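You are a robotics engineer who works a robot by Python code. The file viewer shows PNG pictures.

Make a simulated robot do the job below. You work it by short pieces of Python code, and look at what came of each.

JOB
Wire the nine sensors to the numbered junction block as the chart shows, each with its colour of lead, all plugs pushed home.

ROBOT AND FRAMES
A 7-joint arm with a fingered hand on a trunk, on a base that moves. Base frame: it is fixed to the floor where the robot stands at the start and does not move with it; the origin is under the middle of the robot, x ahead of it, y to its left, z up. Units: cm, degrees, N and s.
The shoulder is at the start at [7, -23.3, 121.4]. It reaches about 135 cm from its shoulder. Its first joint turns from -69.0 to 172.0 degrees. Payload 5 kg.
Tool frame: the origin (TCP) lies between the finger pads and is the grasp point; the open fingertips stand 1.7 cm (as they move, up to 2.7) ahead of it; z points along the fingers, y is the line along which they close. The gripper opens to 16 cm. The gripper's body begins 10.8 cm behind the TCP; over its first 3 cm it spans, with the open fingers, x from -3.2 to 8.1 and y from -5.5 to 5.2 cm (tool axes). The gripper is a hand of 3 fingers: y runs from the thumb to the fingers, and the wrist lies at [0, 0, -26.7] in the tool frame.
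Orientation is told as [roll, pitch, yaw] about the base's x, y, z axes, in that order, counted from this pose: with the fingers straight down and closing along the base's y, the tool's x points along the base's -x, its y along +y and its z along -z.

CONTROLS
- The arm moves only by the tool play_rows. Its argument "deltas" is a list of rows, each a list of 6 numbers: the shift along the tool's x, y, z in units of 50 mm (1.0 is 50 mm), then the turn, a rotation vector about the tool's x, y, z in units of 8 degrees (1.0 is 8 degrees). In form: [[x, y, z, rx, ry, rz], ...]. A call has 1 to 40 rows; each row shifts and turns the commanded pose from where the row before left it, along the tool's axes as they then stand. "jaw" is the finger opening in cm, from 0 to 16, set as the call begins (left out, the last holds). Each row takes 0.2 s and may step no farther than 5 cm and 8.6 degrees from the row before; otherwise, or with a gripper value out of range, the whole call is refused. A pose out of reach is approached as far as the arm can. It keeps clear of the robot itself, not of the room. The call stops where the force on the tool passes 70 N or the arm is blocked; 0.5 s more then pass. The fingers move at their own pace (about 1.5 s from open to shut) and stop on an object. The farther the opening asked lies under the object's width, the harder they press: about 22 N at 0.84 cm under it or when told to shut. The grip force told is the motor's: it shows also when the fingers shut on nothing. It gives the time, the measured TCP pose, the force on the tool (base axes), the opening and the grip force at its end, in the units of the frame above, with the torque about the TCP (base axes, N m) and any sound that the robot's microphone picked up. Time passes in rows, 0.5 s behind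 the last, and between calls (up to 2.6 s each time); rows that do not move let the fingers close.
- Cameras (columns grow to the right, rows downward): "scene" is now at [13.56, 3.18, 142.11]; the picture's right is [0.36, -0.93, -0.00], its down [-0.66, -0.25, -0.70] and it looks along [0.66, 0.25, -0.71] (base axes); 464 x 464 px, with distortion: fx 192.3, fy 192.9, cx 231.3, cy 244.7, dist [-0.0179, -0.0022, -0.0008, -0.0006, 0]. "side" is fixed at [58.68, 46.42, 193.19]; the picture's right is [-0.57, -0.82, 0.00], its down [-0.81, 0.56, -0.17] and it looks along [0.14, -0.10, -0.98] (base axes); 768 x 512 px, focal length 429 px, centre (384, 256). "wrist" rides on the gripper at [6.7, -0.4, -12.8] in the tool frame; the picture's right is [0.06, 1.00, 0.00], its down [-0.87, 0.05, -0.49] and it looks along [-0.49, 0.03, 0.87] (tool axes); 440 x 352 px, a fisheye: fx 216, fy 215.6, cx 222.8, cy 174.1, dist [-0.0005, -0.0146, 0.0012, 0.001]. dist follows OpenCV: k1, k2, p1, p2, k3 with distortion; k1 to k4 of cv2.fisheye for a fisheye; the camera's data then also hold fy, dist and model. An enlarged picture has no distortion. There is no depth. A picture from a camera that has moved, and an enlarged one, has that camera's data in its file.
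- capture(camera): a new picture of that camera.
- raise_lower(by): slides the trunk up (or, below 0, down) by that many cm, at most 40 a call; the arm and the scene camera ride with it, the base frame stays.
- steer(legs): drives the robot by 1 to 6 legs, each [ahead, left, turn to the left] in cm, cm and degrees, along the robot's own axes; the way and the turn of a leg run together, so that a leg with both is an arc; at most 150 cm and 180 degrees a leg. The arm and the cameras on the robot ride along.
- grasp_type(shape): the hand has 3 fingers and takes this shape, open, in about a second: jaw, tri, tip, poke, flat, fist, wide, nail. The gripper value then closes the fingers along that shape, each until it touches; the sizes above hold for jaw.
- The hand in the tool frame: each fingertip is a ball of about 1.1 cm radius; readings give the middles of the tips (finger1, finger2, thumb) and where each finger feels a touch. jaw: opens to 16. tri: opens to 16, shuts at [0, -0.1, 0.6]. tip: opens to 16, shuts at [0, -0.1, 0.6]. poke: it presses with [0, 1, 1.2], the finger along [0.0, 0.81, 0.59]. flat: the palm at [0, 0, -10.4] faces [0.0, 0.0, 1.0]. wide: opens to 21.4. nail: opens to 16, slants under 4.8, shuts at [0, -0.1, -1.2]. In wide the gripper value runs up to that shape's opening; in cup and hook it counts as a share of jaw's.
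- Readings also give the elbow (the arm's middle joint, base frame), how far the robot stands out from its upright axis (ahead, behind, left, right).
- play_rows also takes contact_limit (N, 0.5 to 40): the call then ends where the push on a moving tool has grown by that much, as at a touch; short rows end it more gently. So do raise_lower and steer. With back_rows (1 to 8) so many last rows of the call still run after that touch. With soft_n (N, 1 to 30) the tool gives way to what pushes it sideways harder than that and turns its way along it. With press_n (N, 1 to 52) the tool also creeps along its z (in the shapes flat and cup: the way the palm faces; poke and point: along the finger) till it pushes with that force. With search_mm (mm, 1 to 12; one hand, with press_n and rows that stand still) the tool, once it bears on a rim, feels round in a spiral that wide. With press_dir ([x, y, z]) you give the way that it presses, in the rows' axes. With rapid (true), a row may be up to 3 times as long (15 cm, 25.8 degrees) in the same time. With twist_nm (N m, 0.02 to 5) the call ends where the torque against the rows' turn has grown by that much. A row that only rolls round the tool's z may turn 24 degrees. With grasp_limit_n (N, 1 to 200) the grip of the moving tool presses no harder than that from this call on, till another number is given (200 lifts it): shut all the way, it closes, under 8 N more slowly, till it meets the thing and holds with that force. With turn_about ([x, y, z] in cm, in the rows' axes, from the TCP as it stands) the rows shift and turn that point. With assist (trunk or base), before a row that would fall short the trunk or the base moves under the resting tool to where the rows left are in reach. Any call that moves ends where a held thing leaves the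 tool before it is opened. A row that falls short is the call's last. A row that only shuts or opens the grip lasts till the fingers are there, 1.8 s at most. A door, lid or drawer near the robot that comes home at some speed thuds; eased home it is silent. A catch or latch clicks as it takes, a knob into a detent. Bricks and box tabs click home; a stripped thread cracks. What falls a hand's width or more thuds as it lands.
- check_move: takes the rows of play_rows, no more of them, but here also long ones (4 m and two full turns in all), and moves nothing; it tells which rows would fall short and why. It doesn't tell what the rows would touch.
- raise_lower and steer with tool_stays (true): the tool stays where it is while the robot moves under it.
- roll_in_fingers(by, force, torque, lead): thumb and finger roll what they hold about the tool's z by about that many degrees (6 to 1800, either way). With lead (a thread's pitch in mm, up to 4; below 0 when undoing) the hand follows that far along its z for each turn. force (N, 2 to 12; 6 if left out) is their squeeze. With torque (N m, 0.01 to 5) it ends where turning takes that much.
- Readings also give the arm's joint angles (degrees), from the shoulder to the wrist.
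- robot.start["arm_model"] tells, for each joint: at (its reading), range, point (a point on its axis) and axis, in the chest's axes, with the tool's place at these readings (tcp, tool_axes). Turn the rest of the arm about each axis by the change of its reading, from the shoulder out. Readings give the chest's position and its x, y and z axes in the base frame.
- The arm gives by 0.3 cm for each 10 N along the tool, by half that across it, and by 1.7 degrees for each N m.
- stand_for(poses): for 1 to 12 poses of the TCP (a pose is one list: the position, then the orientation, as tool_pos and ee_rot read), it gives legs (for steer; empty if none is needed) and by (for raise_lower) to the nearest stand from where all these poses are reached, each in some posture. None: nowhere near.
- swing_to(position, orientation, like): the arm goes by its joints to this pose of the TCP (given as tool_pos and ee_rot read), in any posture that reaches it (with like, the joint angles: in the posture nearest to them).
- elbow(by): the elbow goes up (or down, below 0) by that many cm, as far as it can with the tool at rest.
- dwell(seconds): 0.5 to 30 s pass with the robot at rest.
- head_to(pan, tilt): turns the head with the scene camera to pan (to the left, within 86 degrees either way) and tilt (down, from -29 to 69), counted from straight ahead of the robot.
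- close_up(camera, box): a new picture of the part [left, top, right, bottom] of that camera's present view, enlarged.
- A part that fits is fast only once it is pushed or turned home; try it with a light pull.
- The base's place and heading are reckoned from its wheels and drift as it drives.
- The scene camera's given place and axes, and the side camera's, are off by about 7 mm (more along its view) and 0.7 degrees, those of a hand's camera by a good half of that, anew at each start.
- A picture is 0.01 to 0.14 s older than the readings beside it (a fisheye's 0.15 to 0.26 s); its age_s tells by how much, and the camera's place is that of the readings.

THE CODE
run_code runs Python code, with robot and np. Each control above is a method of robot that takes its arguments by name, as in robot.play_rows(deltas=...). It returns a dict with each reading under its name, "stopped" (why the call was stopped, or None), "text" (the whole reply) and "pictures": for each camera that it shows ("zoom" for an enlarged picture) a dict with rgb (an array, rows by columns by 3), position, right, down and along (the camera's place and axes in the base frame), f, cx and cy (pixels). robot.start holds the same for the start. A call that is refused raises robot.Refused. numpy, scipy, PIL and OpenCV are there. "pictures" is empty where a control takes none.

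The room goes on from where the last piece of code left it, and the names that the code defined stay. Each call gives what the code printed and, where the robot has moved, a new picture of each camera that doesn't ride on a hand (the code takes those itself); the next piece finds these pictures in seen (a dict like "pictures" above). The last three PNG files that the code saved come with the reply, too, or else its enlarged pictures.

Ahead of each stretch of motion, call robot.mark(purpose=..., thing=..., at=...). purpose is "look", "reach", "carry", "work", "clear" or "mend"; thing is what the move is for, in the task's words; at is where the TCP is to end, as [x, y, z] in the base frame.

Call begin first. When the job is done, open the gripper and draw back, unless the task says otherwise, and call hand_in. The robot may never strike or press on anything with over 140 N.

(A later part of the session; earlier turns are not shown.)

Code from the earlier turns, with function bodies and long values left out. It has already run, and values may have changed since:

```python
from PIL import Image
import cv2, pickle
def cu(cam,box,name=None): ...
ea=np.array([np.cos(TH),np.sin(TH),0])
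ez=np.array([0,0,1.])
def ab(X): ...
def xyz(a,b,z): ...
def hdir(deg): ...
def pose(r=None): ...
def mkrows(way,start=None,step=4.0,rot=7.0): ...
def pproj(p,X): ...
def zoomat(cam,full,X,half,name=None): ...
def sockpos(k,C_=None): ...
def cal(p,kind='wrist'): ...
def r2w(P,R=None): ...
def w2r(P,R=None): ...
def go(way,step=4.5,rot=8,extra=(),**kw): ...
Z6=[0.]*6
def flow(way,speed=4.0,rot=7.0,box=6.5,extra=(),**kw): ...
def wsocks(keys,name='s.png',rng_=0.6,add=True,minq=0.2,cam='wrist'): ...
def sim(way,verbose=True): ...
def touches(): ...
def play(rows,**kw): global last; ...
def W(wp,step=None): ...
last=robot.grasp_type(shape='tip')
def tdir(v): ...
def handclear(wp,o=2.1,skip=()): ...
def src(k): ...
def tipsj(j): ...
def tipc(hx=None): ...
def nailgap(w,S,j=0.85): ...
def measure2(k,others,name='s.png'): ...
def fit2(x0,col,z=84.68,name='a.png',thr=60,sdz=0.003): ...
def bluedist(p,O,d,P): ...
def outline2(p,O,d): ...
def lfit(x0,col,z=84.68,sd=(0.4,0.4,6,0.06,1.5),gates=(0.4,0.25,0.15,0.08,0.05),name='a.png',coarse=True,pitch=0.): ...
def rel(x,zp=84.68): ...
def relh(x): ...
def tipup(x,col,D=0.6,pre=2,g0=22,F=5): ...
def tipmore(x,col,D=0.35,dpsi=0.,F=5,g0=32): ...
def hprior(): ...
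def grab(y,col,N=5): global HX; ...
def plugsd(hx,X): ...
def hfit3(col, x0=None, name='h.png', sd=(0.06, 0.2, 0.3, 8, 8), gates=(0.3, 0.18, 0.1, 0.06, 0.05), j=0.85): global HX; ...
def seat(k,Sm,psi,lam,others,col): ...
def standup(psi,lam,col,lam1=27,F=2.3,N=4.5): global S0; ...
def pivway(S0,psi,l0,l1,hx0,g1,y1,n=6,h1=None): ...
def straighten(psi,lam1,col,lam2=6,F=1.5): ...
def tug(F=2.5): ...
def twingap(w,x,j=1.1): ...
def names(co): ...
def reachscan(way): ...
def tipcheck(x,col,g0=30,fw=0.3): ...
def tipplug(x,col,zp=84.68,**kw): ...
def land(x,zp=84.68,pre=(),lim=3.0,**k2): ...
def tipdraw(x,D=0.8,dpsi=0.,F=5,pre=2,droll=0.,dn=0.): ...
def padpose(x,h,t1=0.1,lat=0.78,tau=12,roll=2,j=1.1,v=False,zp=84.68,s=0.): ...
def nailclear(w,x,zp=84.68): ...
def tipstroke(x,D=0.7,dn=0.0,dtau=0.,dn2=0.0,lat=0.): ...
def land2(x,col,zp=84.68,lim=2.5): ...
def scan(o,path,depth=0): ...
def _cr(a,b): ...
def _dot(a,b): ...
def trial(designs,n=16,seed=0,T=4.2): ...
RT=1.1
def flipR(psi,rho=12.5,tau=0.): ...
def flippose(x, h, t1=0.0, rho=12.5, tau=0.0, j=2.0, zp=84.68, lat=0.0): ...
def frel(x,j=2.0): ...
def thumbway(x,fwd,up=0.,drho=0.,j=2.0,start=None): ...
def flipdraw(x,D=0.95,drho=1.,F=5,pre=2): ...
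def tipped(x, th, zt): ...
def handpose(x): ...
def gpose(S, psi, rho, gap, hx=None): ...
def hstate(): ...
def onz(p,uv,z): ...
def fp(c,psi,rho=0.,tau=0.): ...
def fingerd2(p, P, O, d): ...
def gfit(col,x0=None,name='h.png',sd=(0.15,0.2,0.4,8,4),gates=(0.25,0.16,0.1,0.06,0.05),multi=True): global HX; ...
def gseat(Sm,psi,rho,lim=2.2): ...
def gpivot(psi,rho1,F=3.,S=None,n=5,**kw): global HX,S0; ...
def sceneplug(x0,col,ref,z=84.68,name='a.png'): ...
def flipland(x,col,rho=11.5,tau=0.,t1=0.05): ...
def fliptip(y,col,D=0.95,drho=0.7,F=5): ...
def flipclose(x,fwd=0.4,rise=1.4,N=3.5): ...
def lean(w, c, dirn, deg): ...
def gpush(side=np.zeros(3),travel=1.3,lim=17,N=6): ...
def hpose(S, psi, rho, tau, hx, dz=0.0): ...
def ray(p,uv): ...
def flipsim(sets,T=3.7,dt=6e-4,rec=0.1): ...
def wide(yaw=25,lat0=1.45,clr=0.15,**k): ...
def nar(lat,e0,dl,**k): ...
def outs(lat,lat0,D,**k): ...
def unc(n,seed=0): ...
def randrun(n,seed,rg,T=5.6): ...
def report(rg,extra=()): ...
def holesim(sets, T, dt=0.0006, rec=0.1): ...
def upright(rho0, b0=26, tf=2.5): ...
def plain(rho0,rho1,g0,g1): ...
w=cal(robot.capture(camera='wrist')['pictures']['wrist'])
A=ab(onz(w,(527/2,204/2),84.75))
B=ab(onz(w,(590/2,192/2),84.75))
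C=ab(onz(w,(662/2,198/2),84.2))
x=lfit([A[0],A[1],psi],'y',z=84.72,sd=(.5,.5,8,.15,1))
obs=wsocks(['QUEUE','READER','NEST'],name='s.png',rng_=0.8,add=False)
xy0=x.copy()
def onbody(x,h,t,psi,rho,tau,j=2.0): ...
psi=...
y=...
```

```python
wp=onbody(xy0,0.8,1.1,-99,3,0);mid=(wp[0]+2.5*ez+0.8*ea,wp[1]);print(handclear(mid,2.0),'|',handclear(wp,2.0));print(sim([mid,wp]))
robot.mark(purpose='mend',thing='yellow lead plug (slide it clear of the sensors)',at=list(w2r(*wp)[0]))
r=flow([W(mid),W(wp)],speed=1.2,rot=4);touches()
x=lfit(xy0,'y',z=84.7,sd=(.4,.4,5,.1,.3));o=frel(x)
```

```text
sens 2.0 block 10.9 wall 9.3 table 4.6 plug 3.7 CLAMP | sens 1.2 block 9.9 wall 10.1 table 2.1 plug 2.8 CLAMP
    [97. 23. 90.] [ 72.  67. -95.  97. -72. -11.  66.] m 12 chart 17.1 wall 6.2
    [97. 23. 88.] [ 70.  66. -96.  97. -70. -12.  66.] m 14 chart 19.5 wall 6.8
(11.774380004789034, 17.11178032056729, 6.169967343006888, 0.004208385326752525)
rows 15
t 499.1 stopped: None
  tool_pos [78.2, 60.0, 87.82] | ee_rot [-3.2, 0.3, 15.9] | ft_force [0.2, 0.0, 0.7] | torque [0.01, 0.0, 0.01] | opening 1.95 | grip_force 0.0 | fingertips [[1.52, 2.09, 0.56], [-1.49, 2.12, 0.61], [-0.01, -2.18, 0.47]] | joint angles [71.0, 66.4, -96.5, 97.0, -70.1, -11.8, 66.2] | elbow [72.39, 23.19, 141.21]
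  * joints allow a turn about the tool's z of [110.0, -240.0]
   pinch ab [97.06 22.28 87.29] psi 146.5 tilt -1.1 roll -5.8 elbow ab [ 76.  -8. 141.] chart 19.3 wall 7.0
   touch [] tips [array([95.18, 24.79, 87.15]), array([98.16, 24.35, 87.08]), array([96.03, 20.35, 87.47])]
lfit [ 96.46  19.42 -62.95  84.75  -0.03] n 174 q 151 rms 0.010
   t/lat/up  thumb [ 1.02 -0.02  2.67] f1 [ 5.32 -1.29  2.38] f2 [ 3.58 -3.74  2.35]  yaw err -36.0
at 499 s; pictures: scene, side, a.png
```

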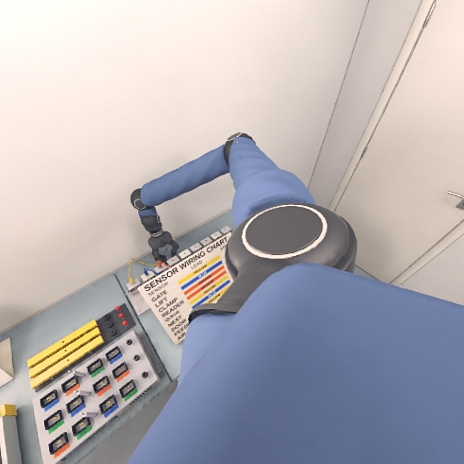

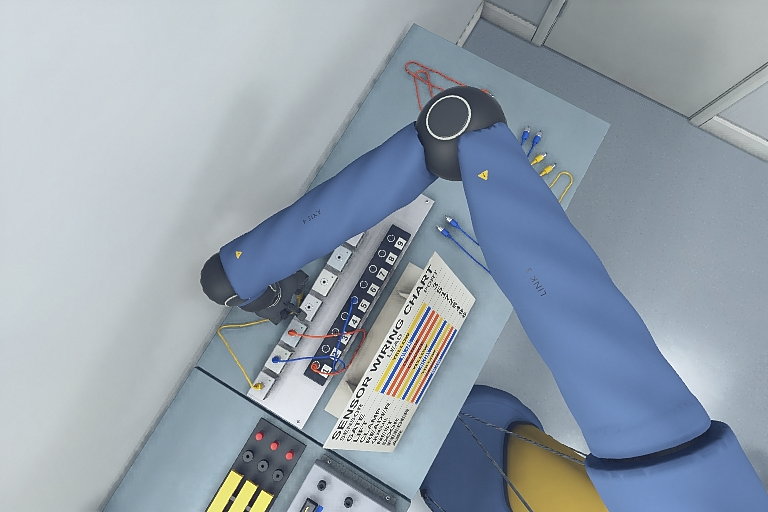

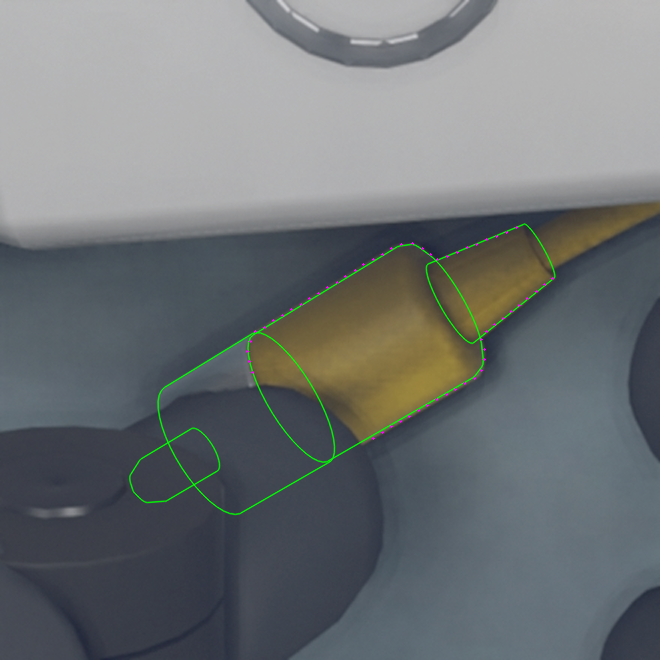

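```python
xy0=x.copy()
go([W(onbody(x,0.3,1.4,-99,3,0),0.4),W(onbody(x,-0.4,1.4,-99,3,0),0.15)],rot=3,contact_limit=2.0);touches()
P,R=r2w(*pose());wp=(P+6.5*hdir(-65),R);print(handclear(wp,2.0),sim([wp],False))
r=play([Z6]+mkrows([W(wp,0.6)]),press_n=2.2,press_dir=tdir(-ez));print(r['stopped'],ab(np.array(r['ft_force'])));touches()
y=x.copy();y[:2]+=6.4*ab(hdir(-65))[:2];x=lfit(y,'y',z=84.72,sd=(.5,.5,12,.1,1));o=frel(x)
```

```text
t 500.4 stopped: stopped in row 4: the force on the tool changed by as much as was asked; the commanded pose now lies on the row's line, as far along as the tool got
  tool_pos [78.08, 60.23, 87.17] | ee_rot [-3.1, -0.3, 15.8] | ft_force [0.2, -0.4, 0.6] | torque [0.0, 0.04, 0.02] | opening 2.03 | grip_force 0.0 | fingertips [[1.52, 2.09, 0.56], [-1.49, 2.12, 0.61], [-0.01, -2.18, 0.47]] | joint angles [70.4, 66.3, -96.4, 97.4, -69.4, -12.7, 66.6] | elbow [72.45, 23.85, 141.14]
  * touch [None, None, [-0.07, -2.43, 1.91]]
  * joints allow a turn about the tool's z of [110.0, -240.0]
  * stopped in row 4 the force on the tool changed by as much as was asked; the commanded pose now lies on the row's line, as far along as the tool got
   pinch ab [97.06 22.54 86.65] psi 146.3 tilt -1.6 roll -5.4 elbow ab [ 76.  -8. 141.] chart 18.9 wall 7.5
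   touch [None, None, array([96.03, 20.27, 85.39])] tips [array([95.18, 25.05, 86.49]), array([98.16, 24.61, 86.45]), array([96.02, 20.61, 86.82])]
sens 3.8 block 12.5 wall 7.6 table 1.5 plug 7.6 CLAMP (15.278966854415735, 20.099572480509586, 4.790527480535957, 0.002184188531871219)
None [-0.15  0.62 -0.6 ]
   touch [] tips [array([97.83, 19.2 , 85.83]), array([100.81,  18.75,  85.78]), array([98.67, 14.75, 86.14])]
Traceback (most recent call last):
  File "code285", line 5, in <module>
    y=x.copy();y[:2]+=6.4*ab(hdir(-65))[:2];x=lfit(y,'y',z=84.72,sd=(.5,.5,12,.1,1));o=frel(x)
                                              ~~~~^^^^^^^^^^^^^^^^^^^^^^^^^^^^^^^^^^
  File "code181", line 30, in lfit
    q,x,Pu,rms=max(out,key=lambda t:t[0]);O,d=tp(x);print('lfit',x,'n',len(Pu),'q %.0f rms %.3f'%(q,rms))
               ~~~^^^^^^^^^^^^^^^^^^^^^^^
ValueError: max() iterable argument is empty
at 503 s; pictures: scene, side, 1202_zoom.png
```

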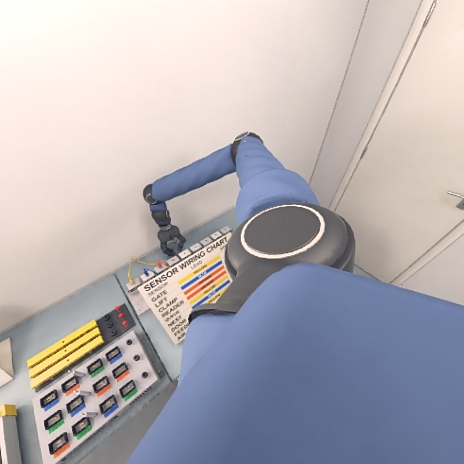

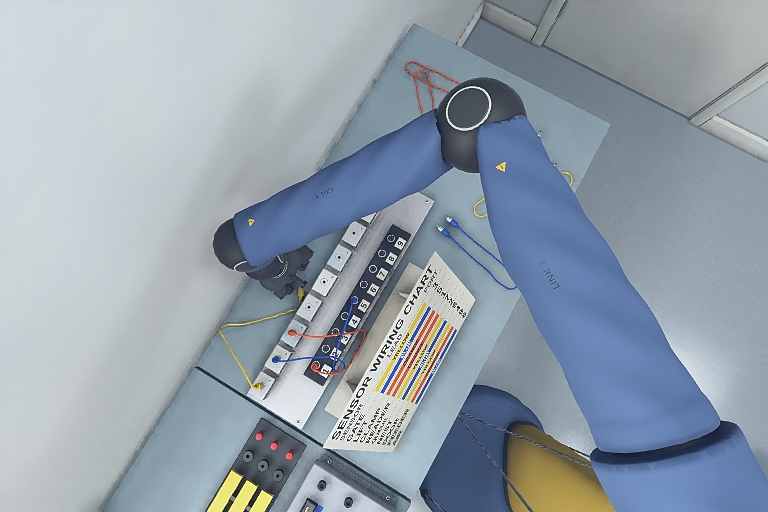

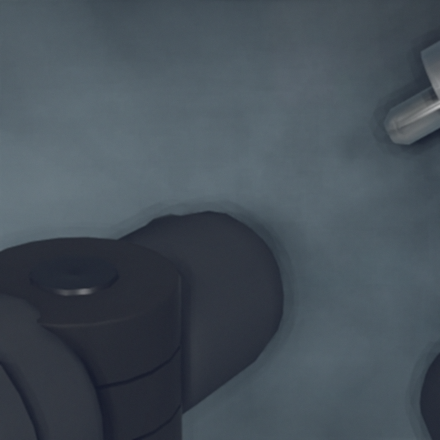

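```python
p=robot.capture(camera='wrist')['pictures']['wrist'];Image.fromarray(p['rgb']).resize((880,704),Image.LANCZOS).save('w.png')
x=lfit(xy0,'y',z=84.72,sd=(.8,.8,10,.1,1));o=frel(x)
```

```text
lfit [ 96.64  18.31 -64.91  84.69   0.75] n 234 q 211 rms 0.008
   t/lat/up  thumb [-4.1  -0.31  1.35] f1 [ 0.24 -1.44  1.13] f2 [-1.42 -3.94  1.09]  yaw err -34.2
at 503 s; pictures: w.png, a.png
```

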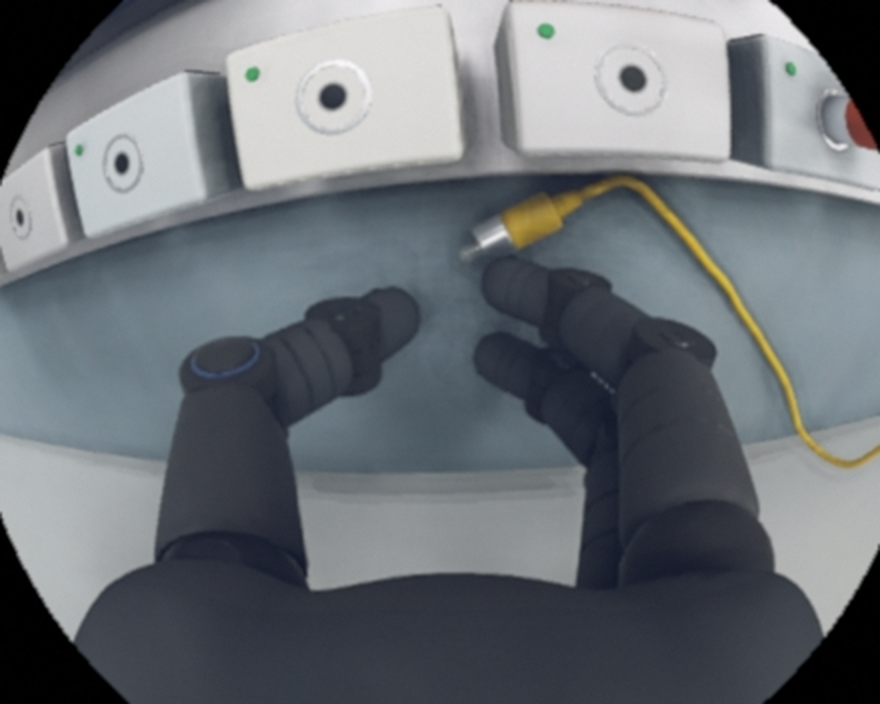

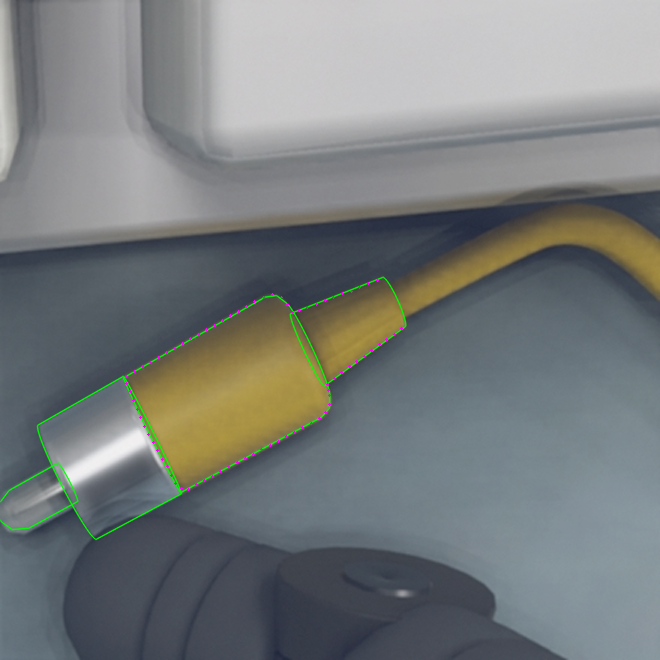

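```python
xy0=x.copy();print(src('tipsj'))
def thumbat(c,psi,rho,tau,j):
    R=flipR(psi,rho,tau);return xyz(*c)-R@np.array([0,-(1.13+j/2),0.5]),R
w=cal(robot.capture(camera='wrist')['pictures']['wrist']);pz=cal(zoomat('wrist',w,xyz(94,20,85),90));Image.fromarray(pz['rgb']).save('z.png')
for j in (9,12,15):
 for psi in (-102,-112,-125):
  for tau in (-8,-15):
    wp=thumbat((94.5,20.4,86.0),psi,-3,tau,j);print(j,psi,tau,handclear(wp,j),np.round(sim([wp],False),1))
print([tuple(np.round(pproj(pz,xyz(a,20,z)))) for a,z in ((93.3,85),(94,85),(94,84),(93.3,90))])
```

```text
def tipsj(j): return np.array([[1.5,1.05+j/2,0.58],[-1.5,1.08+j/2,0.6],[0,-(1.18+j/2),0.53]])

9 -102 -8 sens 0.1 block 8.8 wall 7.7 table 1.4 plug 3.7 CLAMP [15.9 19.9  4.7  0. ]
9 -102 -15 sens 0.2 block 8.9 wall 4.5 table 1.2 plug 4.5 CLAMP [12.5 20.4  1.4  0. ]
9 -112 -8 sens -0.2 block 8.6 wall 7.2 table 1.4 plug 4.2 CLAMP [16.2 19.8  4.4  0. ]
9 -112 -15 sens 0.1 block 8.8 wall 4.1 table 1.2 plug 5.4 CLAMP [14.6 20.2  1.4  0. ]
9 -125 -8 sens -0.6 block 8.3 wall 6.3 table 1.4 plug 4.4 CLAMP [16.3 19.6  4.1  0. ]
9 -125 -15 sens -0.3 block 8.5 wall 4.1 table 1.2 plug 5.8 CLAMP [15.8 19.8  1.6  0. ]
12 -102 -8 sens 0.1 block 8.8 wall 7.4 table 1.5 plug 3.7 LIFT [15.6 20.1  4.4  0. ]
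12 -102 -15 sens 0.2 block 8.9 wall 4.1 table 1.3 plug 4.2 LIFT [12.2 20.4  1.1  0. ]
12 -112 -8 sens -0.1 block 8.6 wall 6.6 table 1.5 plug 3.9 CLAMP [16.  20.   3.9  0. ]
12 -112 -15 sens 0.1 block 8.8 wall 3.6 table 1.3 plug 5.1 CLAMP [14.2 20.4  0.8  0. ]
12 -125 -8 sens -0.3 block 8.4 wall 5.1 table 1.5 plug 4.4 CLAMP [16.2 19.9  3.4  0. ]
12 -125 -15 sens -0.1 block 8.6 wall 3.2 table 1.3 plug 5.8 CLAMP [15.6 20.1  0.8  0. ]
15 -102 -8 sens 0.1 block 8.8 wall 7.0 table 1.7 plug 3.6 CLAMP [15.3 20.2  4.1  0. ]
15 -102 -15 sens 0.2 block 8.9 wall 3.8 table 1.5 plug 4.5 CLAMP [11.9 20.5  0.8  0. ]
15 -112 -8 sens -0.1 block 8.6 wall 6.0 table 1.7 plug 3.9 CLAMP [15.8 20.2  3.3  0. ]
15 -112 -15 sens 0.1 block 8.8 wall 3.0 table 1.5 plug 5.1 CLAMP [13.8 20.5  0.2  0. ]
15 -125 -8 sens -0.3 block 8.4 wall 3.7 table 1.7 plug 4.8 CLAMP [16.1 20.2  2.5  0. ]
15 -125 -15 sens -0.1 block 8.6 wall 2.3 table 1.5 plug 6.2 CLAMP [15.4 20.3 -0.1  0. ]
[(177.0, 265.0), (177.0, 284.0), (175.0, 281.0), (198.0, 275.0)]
at 503 s; pictures: z.png
```

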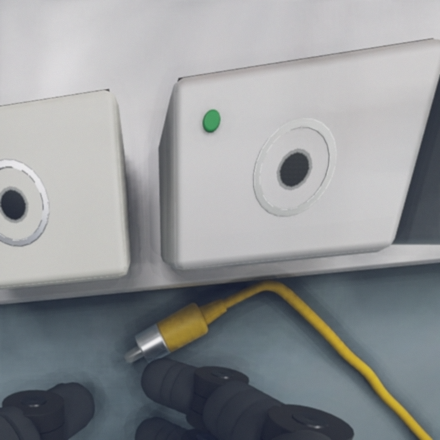

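```python
P,R=r2w(*pose());kw=(-100,-2,-9,9.0)
w0=(P+1.6*ez+0.3*ea,R);w1=thumbat((96.5,18.5,88.0),*kw);w2=thumbat((94.7,20.3,87.0),*kw)
print(handclear(w1,9),'|',handclear(w2,9));print(sim([w0,w1,w2]))
robot.mark(purpose='mend',thing='yellow lead plug (nudge its tail clear of the sensors)',at=list(w2r(*w2)[0]))
r=play(mkrows([W(w0,0.8)]));r=flow([W(w1),W(w2)],speed=1.0,rot=3,jaw=9.0);touches()
x=lfit(xy0,'y',z=84.7,sd=(.4,.4,5,.1,.3))
P,R=r2w(*pose());print(ab(P+R@np.array(last['fingertips'][2])))
p=robot.capture(camera='wrist')['pictures']['wrist'];Image.fromarray(p['rgb']).resize((880,704),Image.LANCZOS).save('w.png')
```

```text
sens 2.1 block 10.9 wall 5.3 table 3.1 plug 4.6 CLAMP | sens 0.4 block 9.1 wall 7.1 table 2.1 plug 3.8 CLAMP
    [99. 17. 88.] [ 70.  69. -95.  93. -69. -10.  59.] m 15 chart 20.9 wall 4.5
    [98. 24. 89.] [ 70.  65. -93.  90. -71.   0.  61.] m 13 chart 21.3 wall 2.4
    [96. 26. 88.] [ 69.  64. -94.  92. -70.  -1.  64.] m 14 chart 20.6 wall 4.1
(12.682524852407997, 20.63345104791719, 2.4292232189828553, 0.00421363479389593)
rows 17
t 508.0 stopped: None
  tool_pos [76.28, 62.65, 87.69] | ee_rot [2.0, 9.1, 15.0] | ft_force [0.5, 0.1, 0.2] | torque [0.03, 0.0, 0.0] | opening 8.96 | grip_force 0.0 | fingertips [[1.45, 5.44, 0.73], [-1.49, 5.49, 0.7], [-0.03, -5.77, 0.54]] | joint angles [69.7, 64.9, -93.8, 92.7, -70.2, -0.8, 64.0] | elbow [72.31, 24.3, 140.02]
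  * joints allow a turn about the tool's z of [110.0, -240.0]
   pinch ab [96.35 25.55 87.05] psi 146.1 tilt 9.2 roll -4.7 elbow ab [ 76.  -7. 140.] chart 20.7 wall 4.4
   touch [] tips [array([95.18, 31.38, 87.39]), array([98.05, 30.93, 86.95]), array([94.67, 20.09, 86.95])]
lfit [ 96.7   18.62 -64.28  84.71  -0.02] n 136 q 125 rms 0.008
[94.67 20.09 86.95]
at 508 s; pictures: scene, side, a.png, w.png
```

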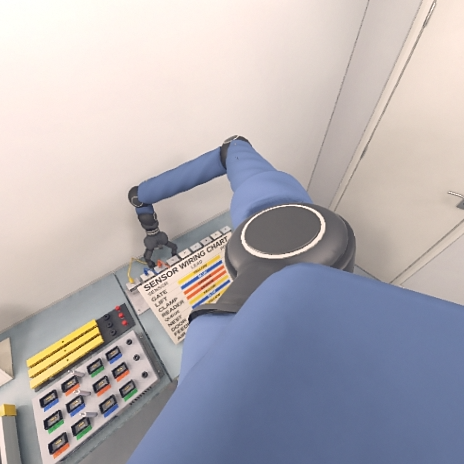

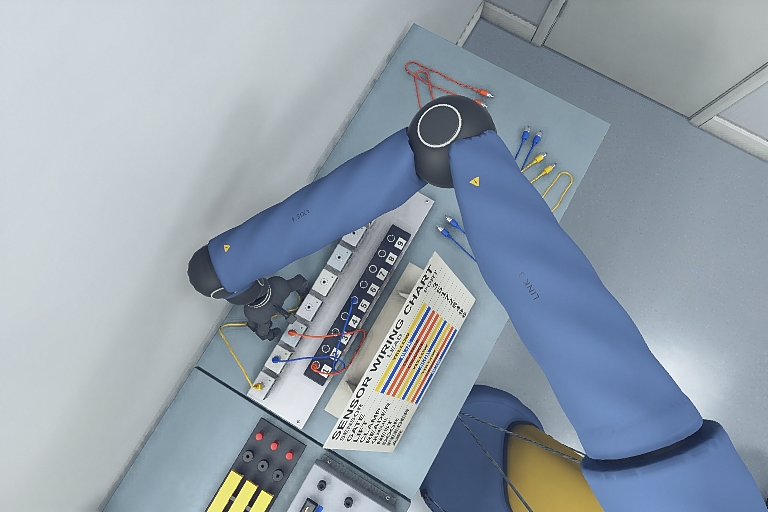

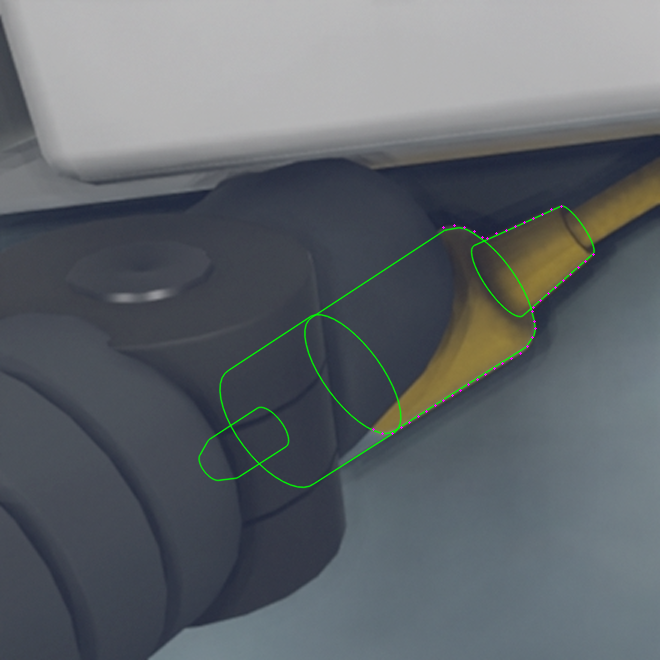

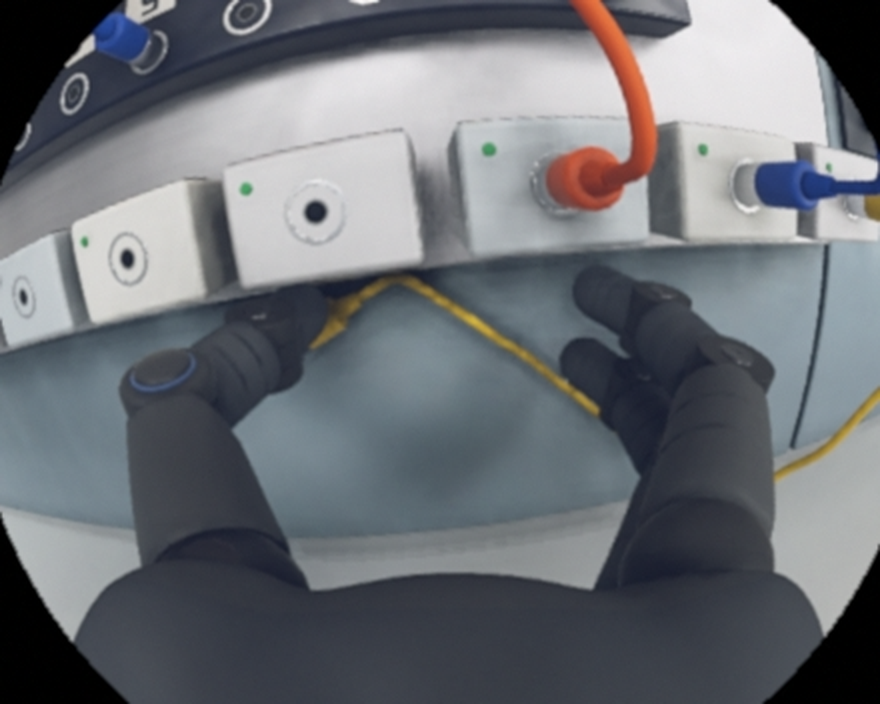

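```python
P,R=r2w(*pose());c0=np.array(last['fingertips'][2])
def ta(c,psi,rho,tau): R=flipR(psi,rho,tau);return xyz(*c)-R@c0,R
way=[ta((94.5,20.65,86.4),-100,-3,-9),ta((94.5,20.75,86.0),-100,-3.5,-9),ta((94.9,20.85,85.68),-100,-4,-8.5),ta((95.2,20.9,85.3),-100,-4.5,-8),ta((96.9,21.2,85.22),-100,-5,-4)]
print(sim(way,False),handclear(way[-1],9))
go([W(w,0.3) for w in way],rot=2,contact_limit=5);touches()
p=robot.capture(camera='wrist')['pictures']['wrist'];Image.fromarray(p['rgb']).resize((880,704),Image.LANCZOS).save('w.png')
```

```text
(15.022529037065071, 19.67539253674723, 4.397068996050265, 0.0025036654690116697) sens 2.2 block 11.0 wall 7.4 table 1.1 plug 3.5 CLAMP
t 510.0 stopped: stopped in row 7: the force on the tool changed by as much as was asked; the commanded pose now lies on the row's line, as far along as the tool got
  tool_pos [75.88, 63.21, 86.99] | ee_rot [3.3, 8.9, 14.6] | ft_force [0.3, -0.8, 2.3] | torque [-0.11, -0.03, -0.04] | opening 9.11 | grip_force 0.1 | fingertips [[1.45, 5.44, 0.73], [-1.49, 5.49, 0.7], [-0.03, -5.77, 0.54]] | joint angles [68.6, 64.9, -93.4, 92.9, -68.5, -0.9, 64.4] | elbow [72.58, 24.45, 139.57]
  * touch [None, None, [-0.7, -5.57, 1.25]]
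  * joints allow a turn about the tool's z of [110.0, -240.0]
  * stopped in row 7 the force on the tool changed by as much as was asked; the commanded pose now lies on the row's line, as far along as the tool got
   pinch ab [96.23 26.23 86.35] psi 145.5 tilt 9.5 roll -3.4 elbow ab [ 76.  -7. 140.] chart 20.0 wall 4.9
   touch [None, None, array([95.07, 20.93, 85.33])] tips [array([95.11, 32.07, 86.8 ]), array([97.99, 31.59, 86.38]), array([94.48, 20.79, 86.12])]
at 510 s; pictures: scene, side, w.png
```

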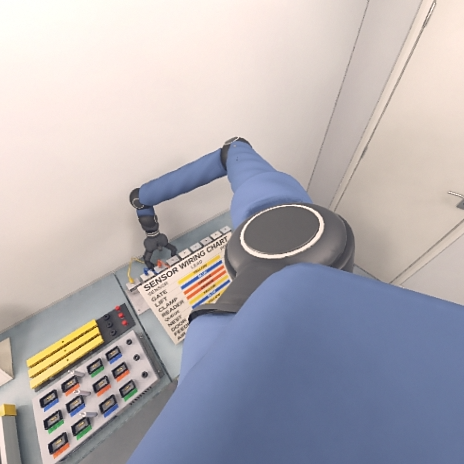

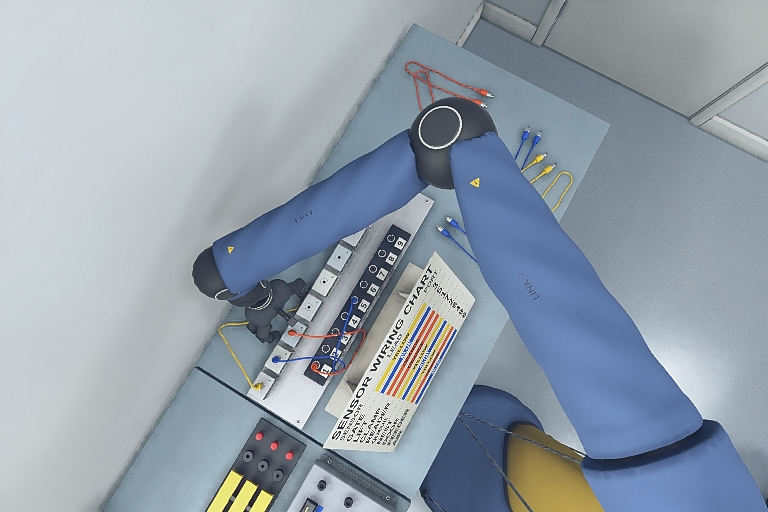

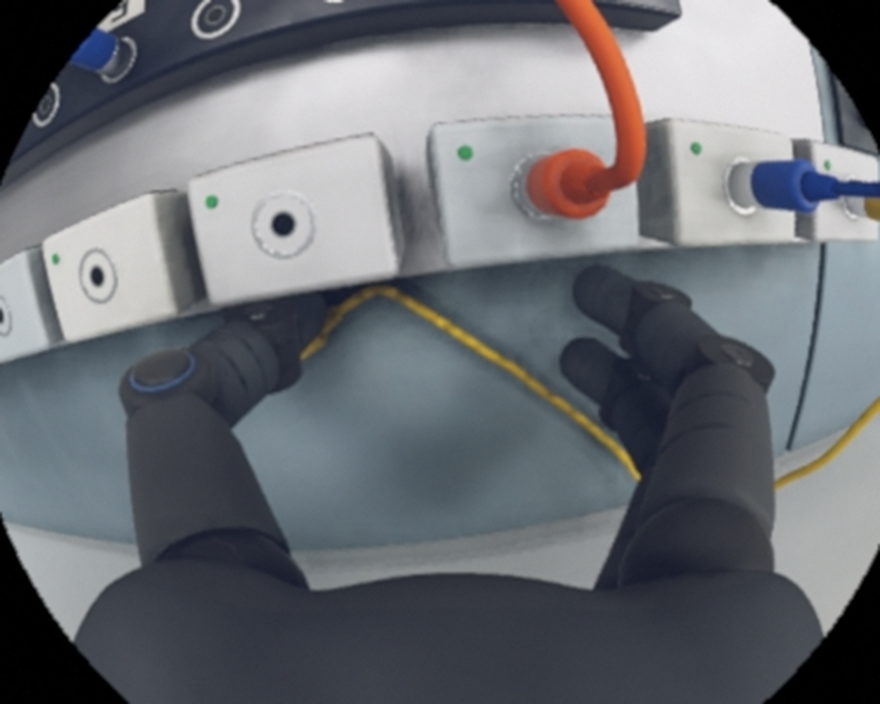

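```python
w=cal(robot.capture(camera='wrist')['pictures']['wrist']);pz=cal(zoomat('wrist',w,xyz(95.5,21,84.7),60))
im=Image.fromarray(pz['rgb']).resize((880,880),Image.LANCZOS);im=np.array(im)
for a in range(93,100):
  for b in range(18,26):
    u,v=pproj(pz,xyz(a,b,84.7));cv2.circle(im,(int(2*u),int(2*v)),2,(255,0,0),-1)
    if a%2==0 and b%2==0: cv2.putText(im,'%d,%d'%(a,b),(int(2*u)+3,int(2*v)),0,0.4,(255,255,255),1)
Image.fromarray(im).save('z.png');Image.fromarray(cu('side',[260,270,340,350])['rgb']).save('z2.png')
```

```text
at 510 s; pictures: z.png, z2.png
```

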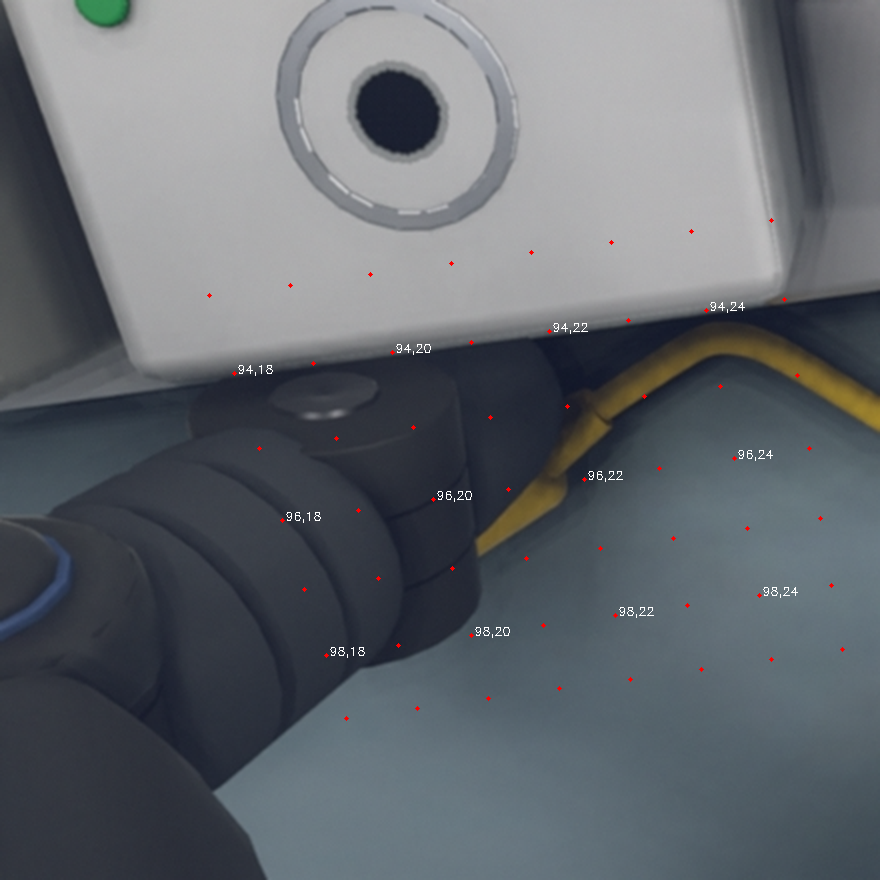

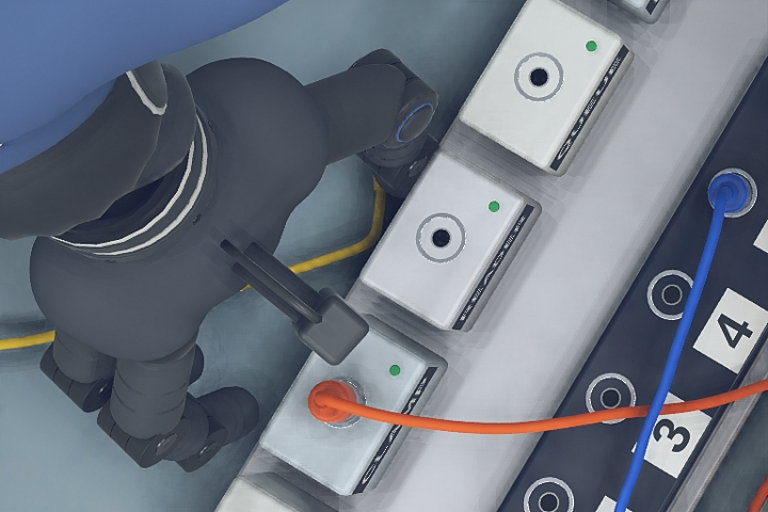

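```python
c0=np.array([0,-3.7,0.53])
way=[ta((94.85,22.9,86.45),-99,-3,-9),ta((95.0,26.5,86.3),-97,-4,-8)]
print(sim(way,False),handclear(way[-1],5))
go([W(way[0],0.3),W(way[1],0.9)],rot=2,jaw=5.0);touches()
p=robot.capture(camera='wrist')['pictures']['wrist'];Image.fromarray(p['rgb']).resize((880,704),Image.LANCZOS).save('w.png')
```

```text
(14.811465834133656, 20.168518652127744, 4.396764116790962, 0.002032723980618319) sens 0.3 block 9.0 wall 7.8 table 1.6 plug 2.1 LIFT
t 511.6 stopped: None
  tool_pos [74.2, 66.32, 86.99] | ee_rot [4.4, 7.9, 17.8] | ft_force [0.9, 0.2, -0.1] | torque [0.01, -0.04, 0.0] | opening 4.88 | grip_force 0.1 | fingertips [[1.47, 3.57, 0.6], [-1.42, 3.63, 0.66], [-0.02, -3.62, 0.51]] | joint angles [68.6, 62.8, -92.8, 93.5, -68.2, -2.2, 63.8] | elbow [72.83, 26.06, 139.31]
  * joints allow a turn about the tool's z of [110.0, -240.0]
   pinch ab [96.03 29.8  86.36] psi 148.5 tilt 9.0 roll -2.0 elbow ab [ 77.  -6. 139.] chart 20.0 wall 5.2
   touch [] tips [array([94.35, 33.7 , 86.87]), array([97.19, 33.42, 86.42]), array([94.87, 26.41, 86.21])]
at 512 s; pictures: scene, side, w.png
```

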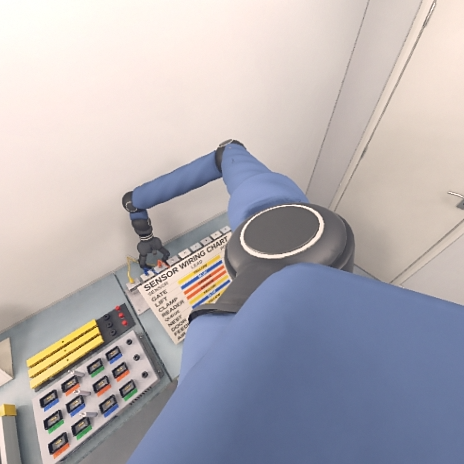

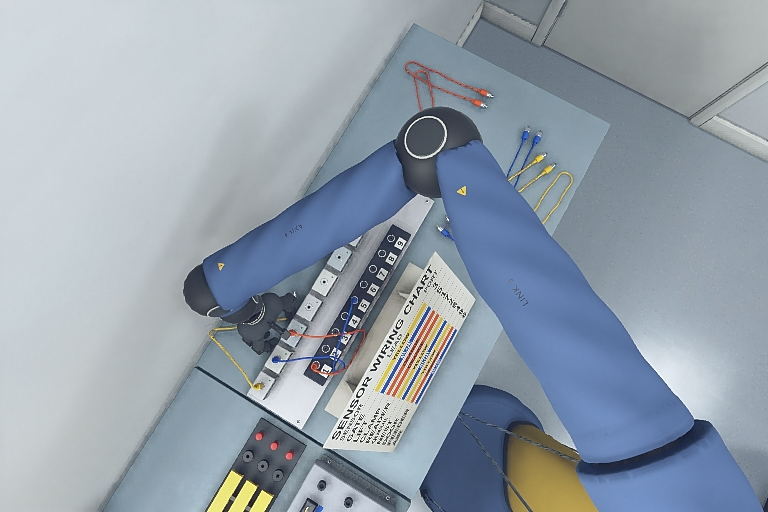

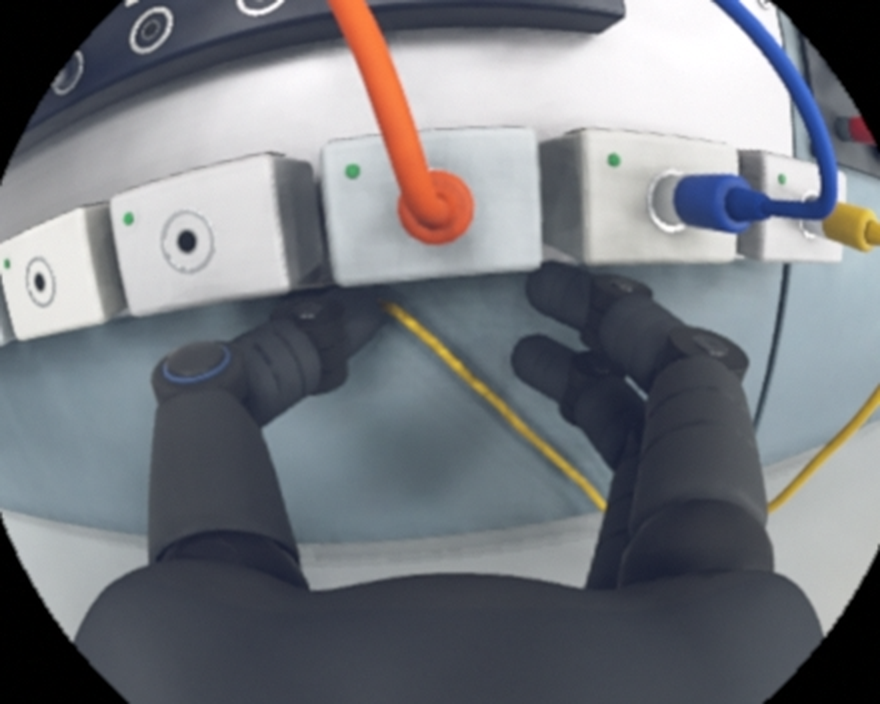

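```python
def gridview(cam,c,size,z,ra,rb,name,k=2):
    w=robot.capture(camera=cam)['pictures'][cam];w=cal(w) if cam=='wrist' else cal(w,cam);pz=zoomat(cam,w,xyz(c[0],c[1],z),size);pz=cal(pz) if cam=='wrist' else cal(pz,cam)
    im=np.array(Image.fromarray(pz['rgb']).resize((pz['rgb'].shape[1]*k,pz['rgb'].shape[0]*k),Image.LANCZOS)) if k>1 else pz['rgb'].copy()
    for a in ra:
      for b in rb:
        u,v=pproj(pz,xyz(a,b,z));cv2.circle(im,(int(k*u),int(k*v)),2,(255,0,0),-1)
        if a%2==0 and b%2==0: cv2.putText(im,'%d,%d'%(a,b),(int(k*u)+3,int(k*v)),0,0.35,(255,255,255),1)
    Image.fromarray(im).save(name);return pz
gridview('wrist',(96,25),100,84.5,range(93,101),range(18,32),'z.png')
gridview('side',(97,27),90,84.5,range(94,109,2),range(16,40,2),'z2.png',1)
```

```text
at 512 s; pictures: z.png, z2.png
```

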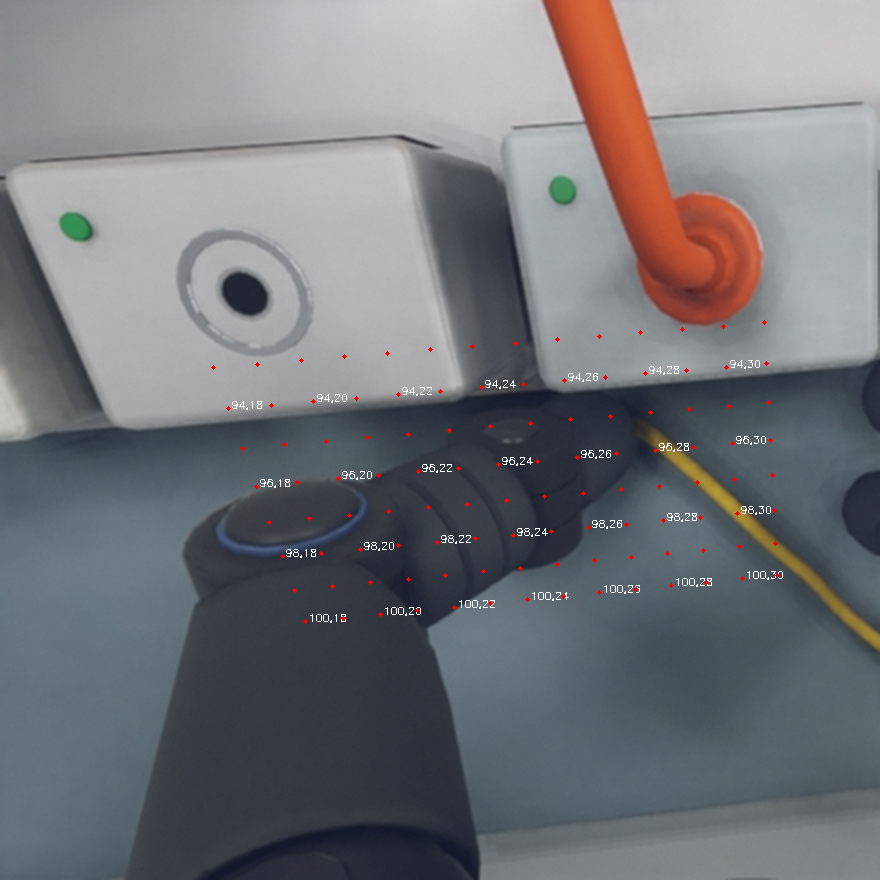

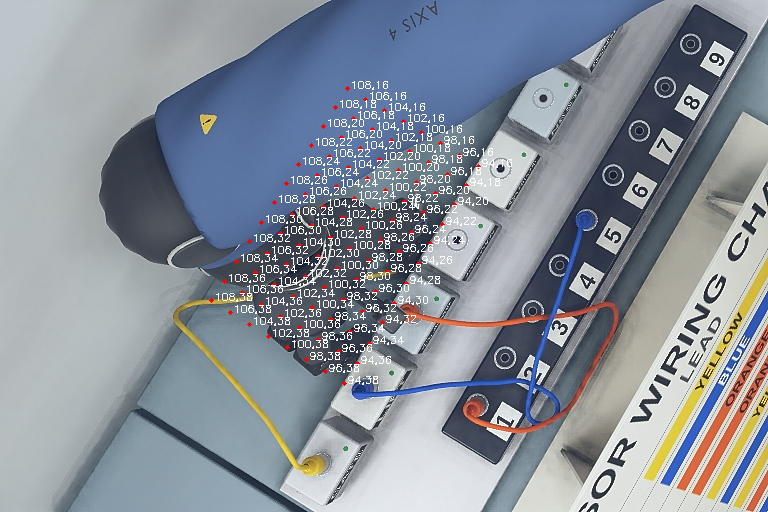

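```python
way=[ta((94.95,26.6,87.1),-98,-4,-8),ta((95.1,29.0,87.0),-101,-6,-8),ta((95.2,29.5,86.2),-101,-7,-8),ta((95.25,29.5,85.25),-101,-7,-8),ta((97.0,28.6,85.2),-99,-7,-4),ta((99.2,27.0,85.2),-96,-7,1)]
print(sim(way,False));[print(handclear(w,5)) for w in way]
go([W(way[0],0.45),W(way[1],0.8),W(way[2],0.5),W(way[3],0.35),W(way[4],0.5),W(way[5],0.5)],rot=2,contact_limit=5);touches()
p=robot.capture(camera='wrist')['pictures']['wrist'];Image.fromarray(p['rgb']).resize((880,704),Image.LANCZOS).save('w.png')
```

```text
(14.77409024369859, 19.310601472828118, 4.842683303872121, 0.002970439226608808)
sens 0.4 block 9.1 wall 7.8 table 2.4 plug 2.1 LIFT
sens 0.6 block 9.4 wall 7.8 table 2.6 plug 2.6 CLAMP
sens 0.6 block 9.5 wall 7.8 table 1.9 plug 2.7 CLAMP
sens 0.6 block 9.4 wall 7.7 table 0.9 plug 3.0 CLAMP
sens 2.1 block 11.0 wall 7.9 table 1.0 plug 2.7 CLAMP
sens 4.0 block 12.5 wall 8.0 table 1.1 plug 2.0 CLAMP
t 515.1 stopped: stopped in row 12: the force on the tool changed by as much as was asked; the commanded pose now lies on the row's line, as far along as the tool got
  tool_pos [73.54, 69.6, 86.51] | ee_rot [7.0, 7.8, 14.2] | ft_force [0.7, 0.0, 0.6] | torque [-0.04, -0.02, 0.02] | opening 4.96 | grip_force 0.0 | fingertips [[1.47, 3.57, 0.6], [-1.42, 3.63, 0.66], [-0.02, -3.62, 0.51]] | joint angles [67.1, 61.5, -91.0, 93.0, -65.7, -2.4, 67.5] | elbow [72.66, 27.54, 138.16]
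  * touch [None, None, [-0.71, -4.21, 1.88]]
  * joints allow a turn about the tool's z of [110.0, -250.0]
  * stopped in row 12 the force on the tool changed by as much as was asked; the commanded pose now lies on the row's line, as far along as the tool got
   pinch ab [96.81 33.04 85.88] psi 144.6 tilt 10.0 roll 0.4 elbow ab [ 78.  -5. 138.] chart 19.4 wall 5.2
   touch [None, None, array([95.82, 29.24, 84.06])] tips [array([95.39, 37.02, 86.55]), array([98.21, 36.56, 86.11]), array([95.41, 29.75, 85.57])]
at 515 s; pictures: scene, side, w.png
```

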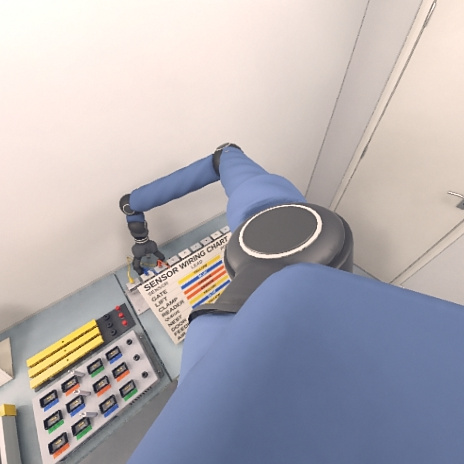

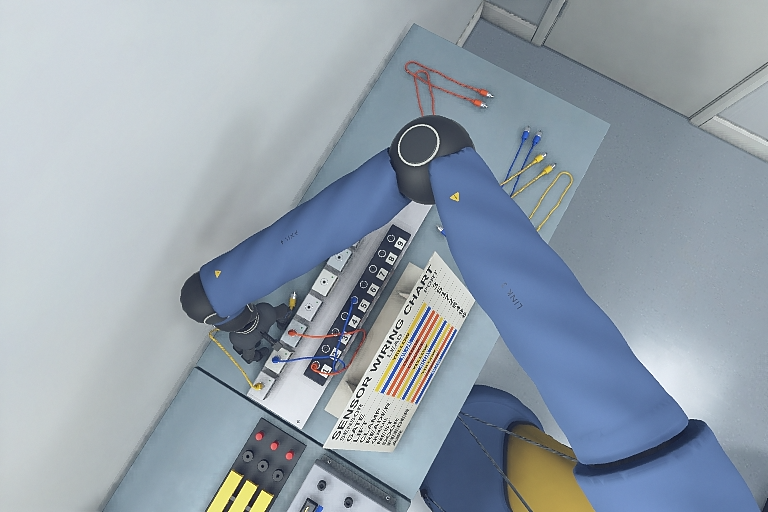

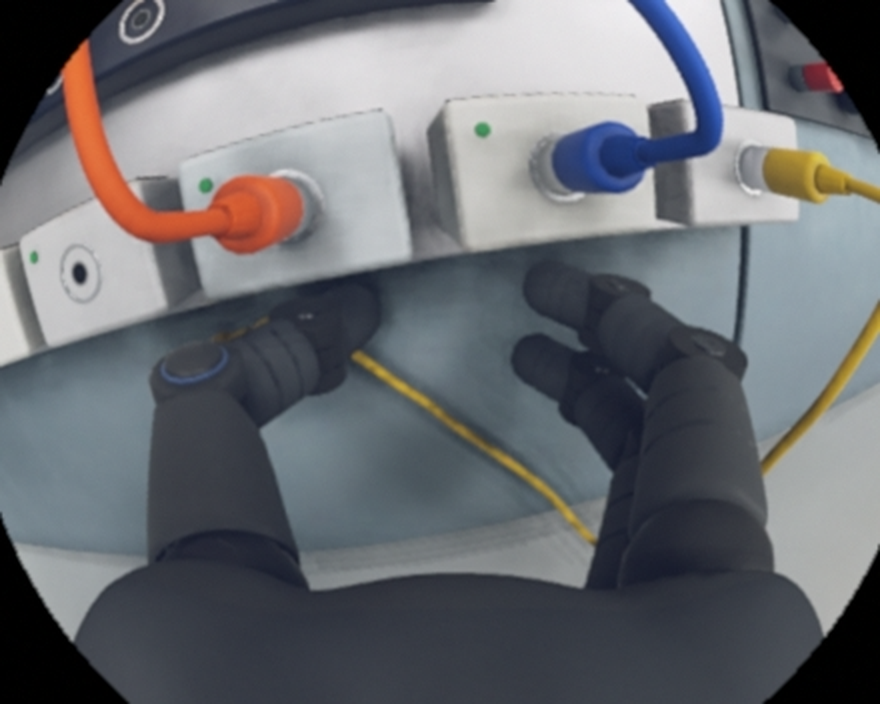

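```python
way=[ta((95.5,29.6,85.33),-101,-7,-8),ta((97.0,28.7,85.3),-99,-7,-4),ta((99.2,27.0,85.3),-96,-7,1)]
go([W(way[0],0.3),W(way[1],0.5),W(way[2],0.5)],rot=2,contact_limit=8);touches()
p=robot.capture(camera='wrist')['pictures']['wrist'];Image.fromarray(p['rgb']).resize((880,704),Image.LANCZOS).save('w.png')
Image.fromarray(cu('side',[200,260,340,400])['rgb']).save('z.png')
```

```text
t 517.7 stopped: None
  tool_pos [77.66, 68.48, 86.24] | ee_rot [6.5, -0.9, 18.9] | ft_force [-1.2, 0.3, 5.0] | torque [-0.17, 0.01, -0.01] | opening 4.96 | grip_force 0.0 | fingertips [[1.47, 3.57, 0.6], [-1.42, 3.63, 0.66], [-0.02, -3.62, 0.51]] | joint angles [66.9, 63.6, -91.5, 94.2, -62.1, -9.7, 60.8] | elbow [72.49, 25.33, 138.56]
  * touch [None, None, [0.7, -4.07, 1.91]]
  * joints allow a turn about the tool's z of [110.0, -240.0]
   pinch ab [100.17  30.33  85.71] psi 149.6 tilt 1.9 roll 3.6 elbow ab [ 77.  -7. 139.] chart 19.4 wall 5.8
   touch [None, None, array([98.38, 26.71, 83.87])] tips [array([98.36, 34.19, 86.02]), array([101.24,  33.96,  86.02]), array([99.11, 26.92, 85.32])]
at 518 s; pictures: scene, side, w.png, z.png
```

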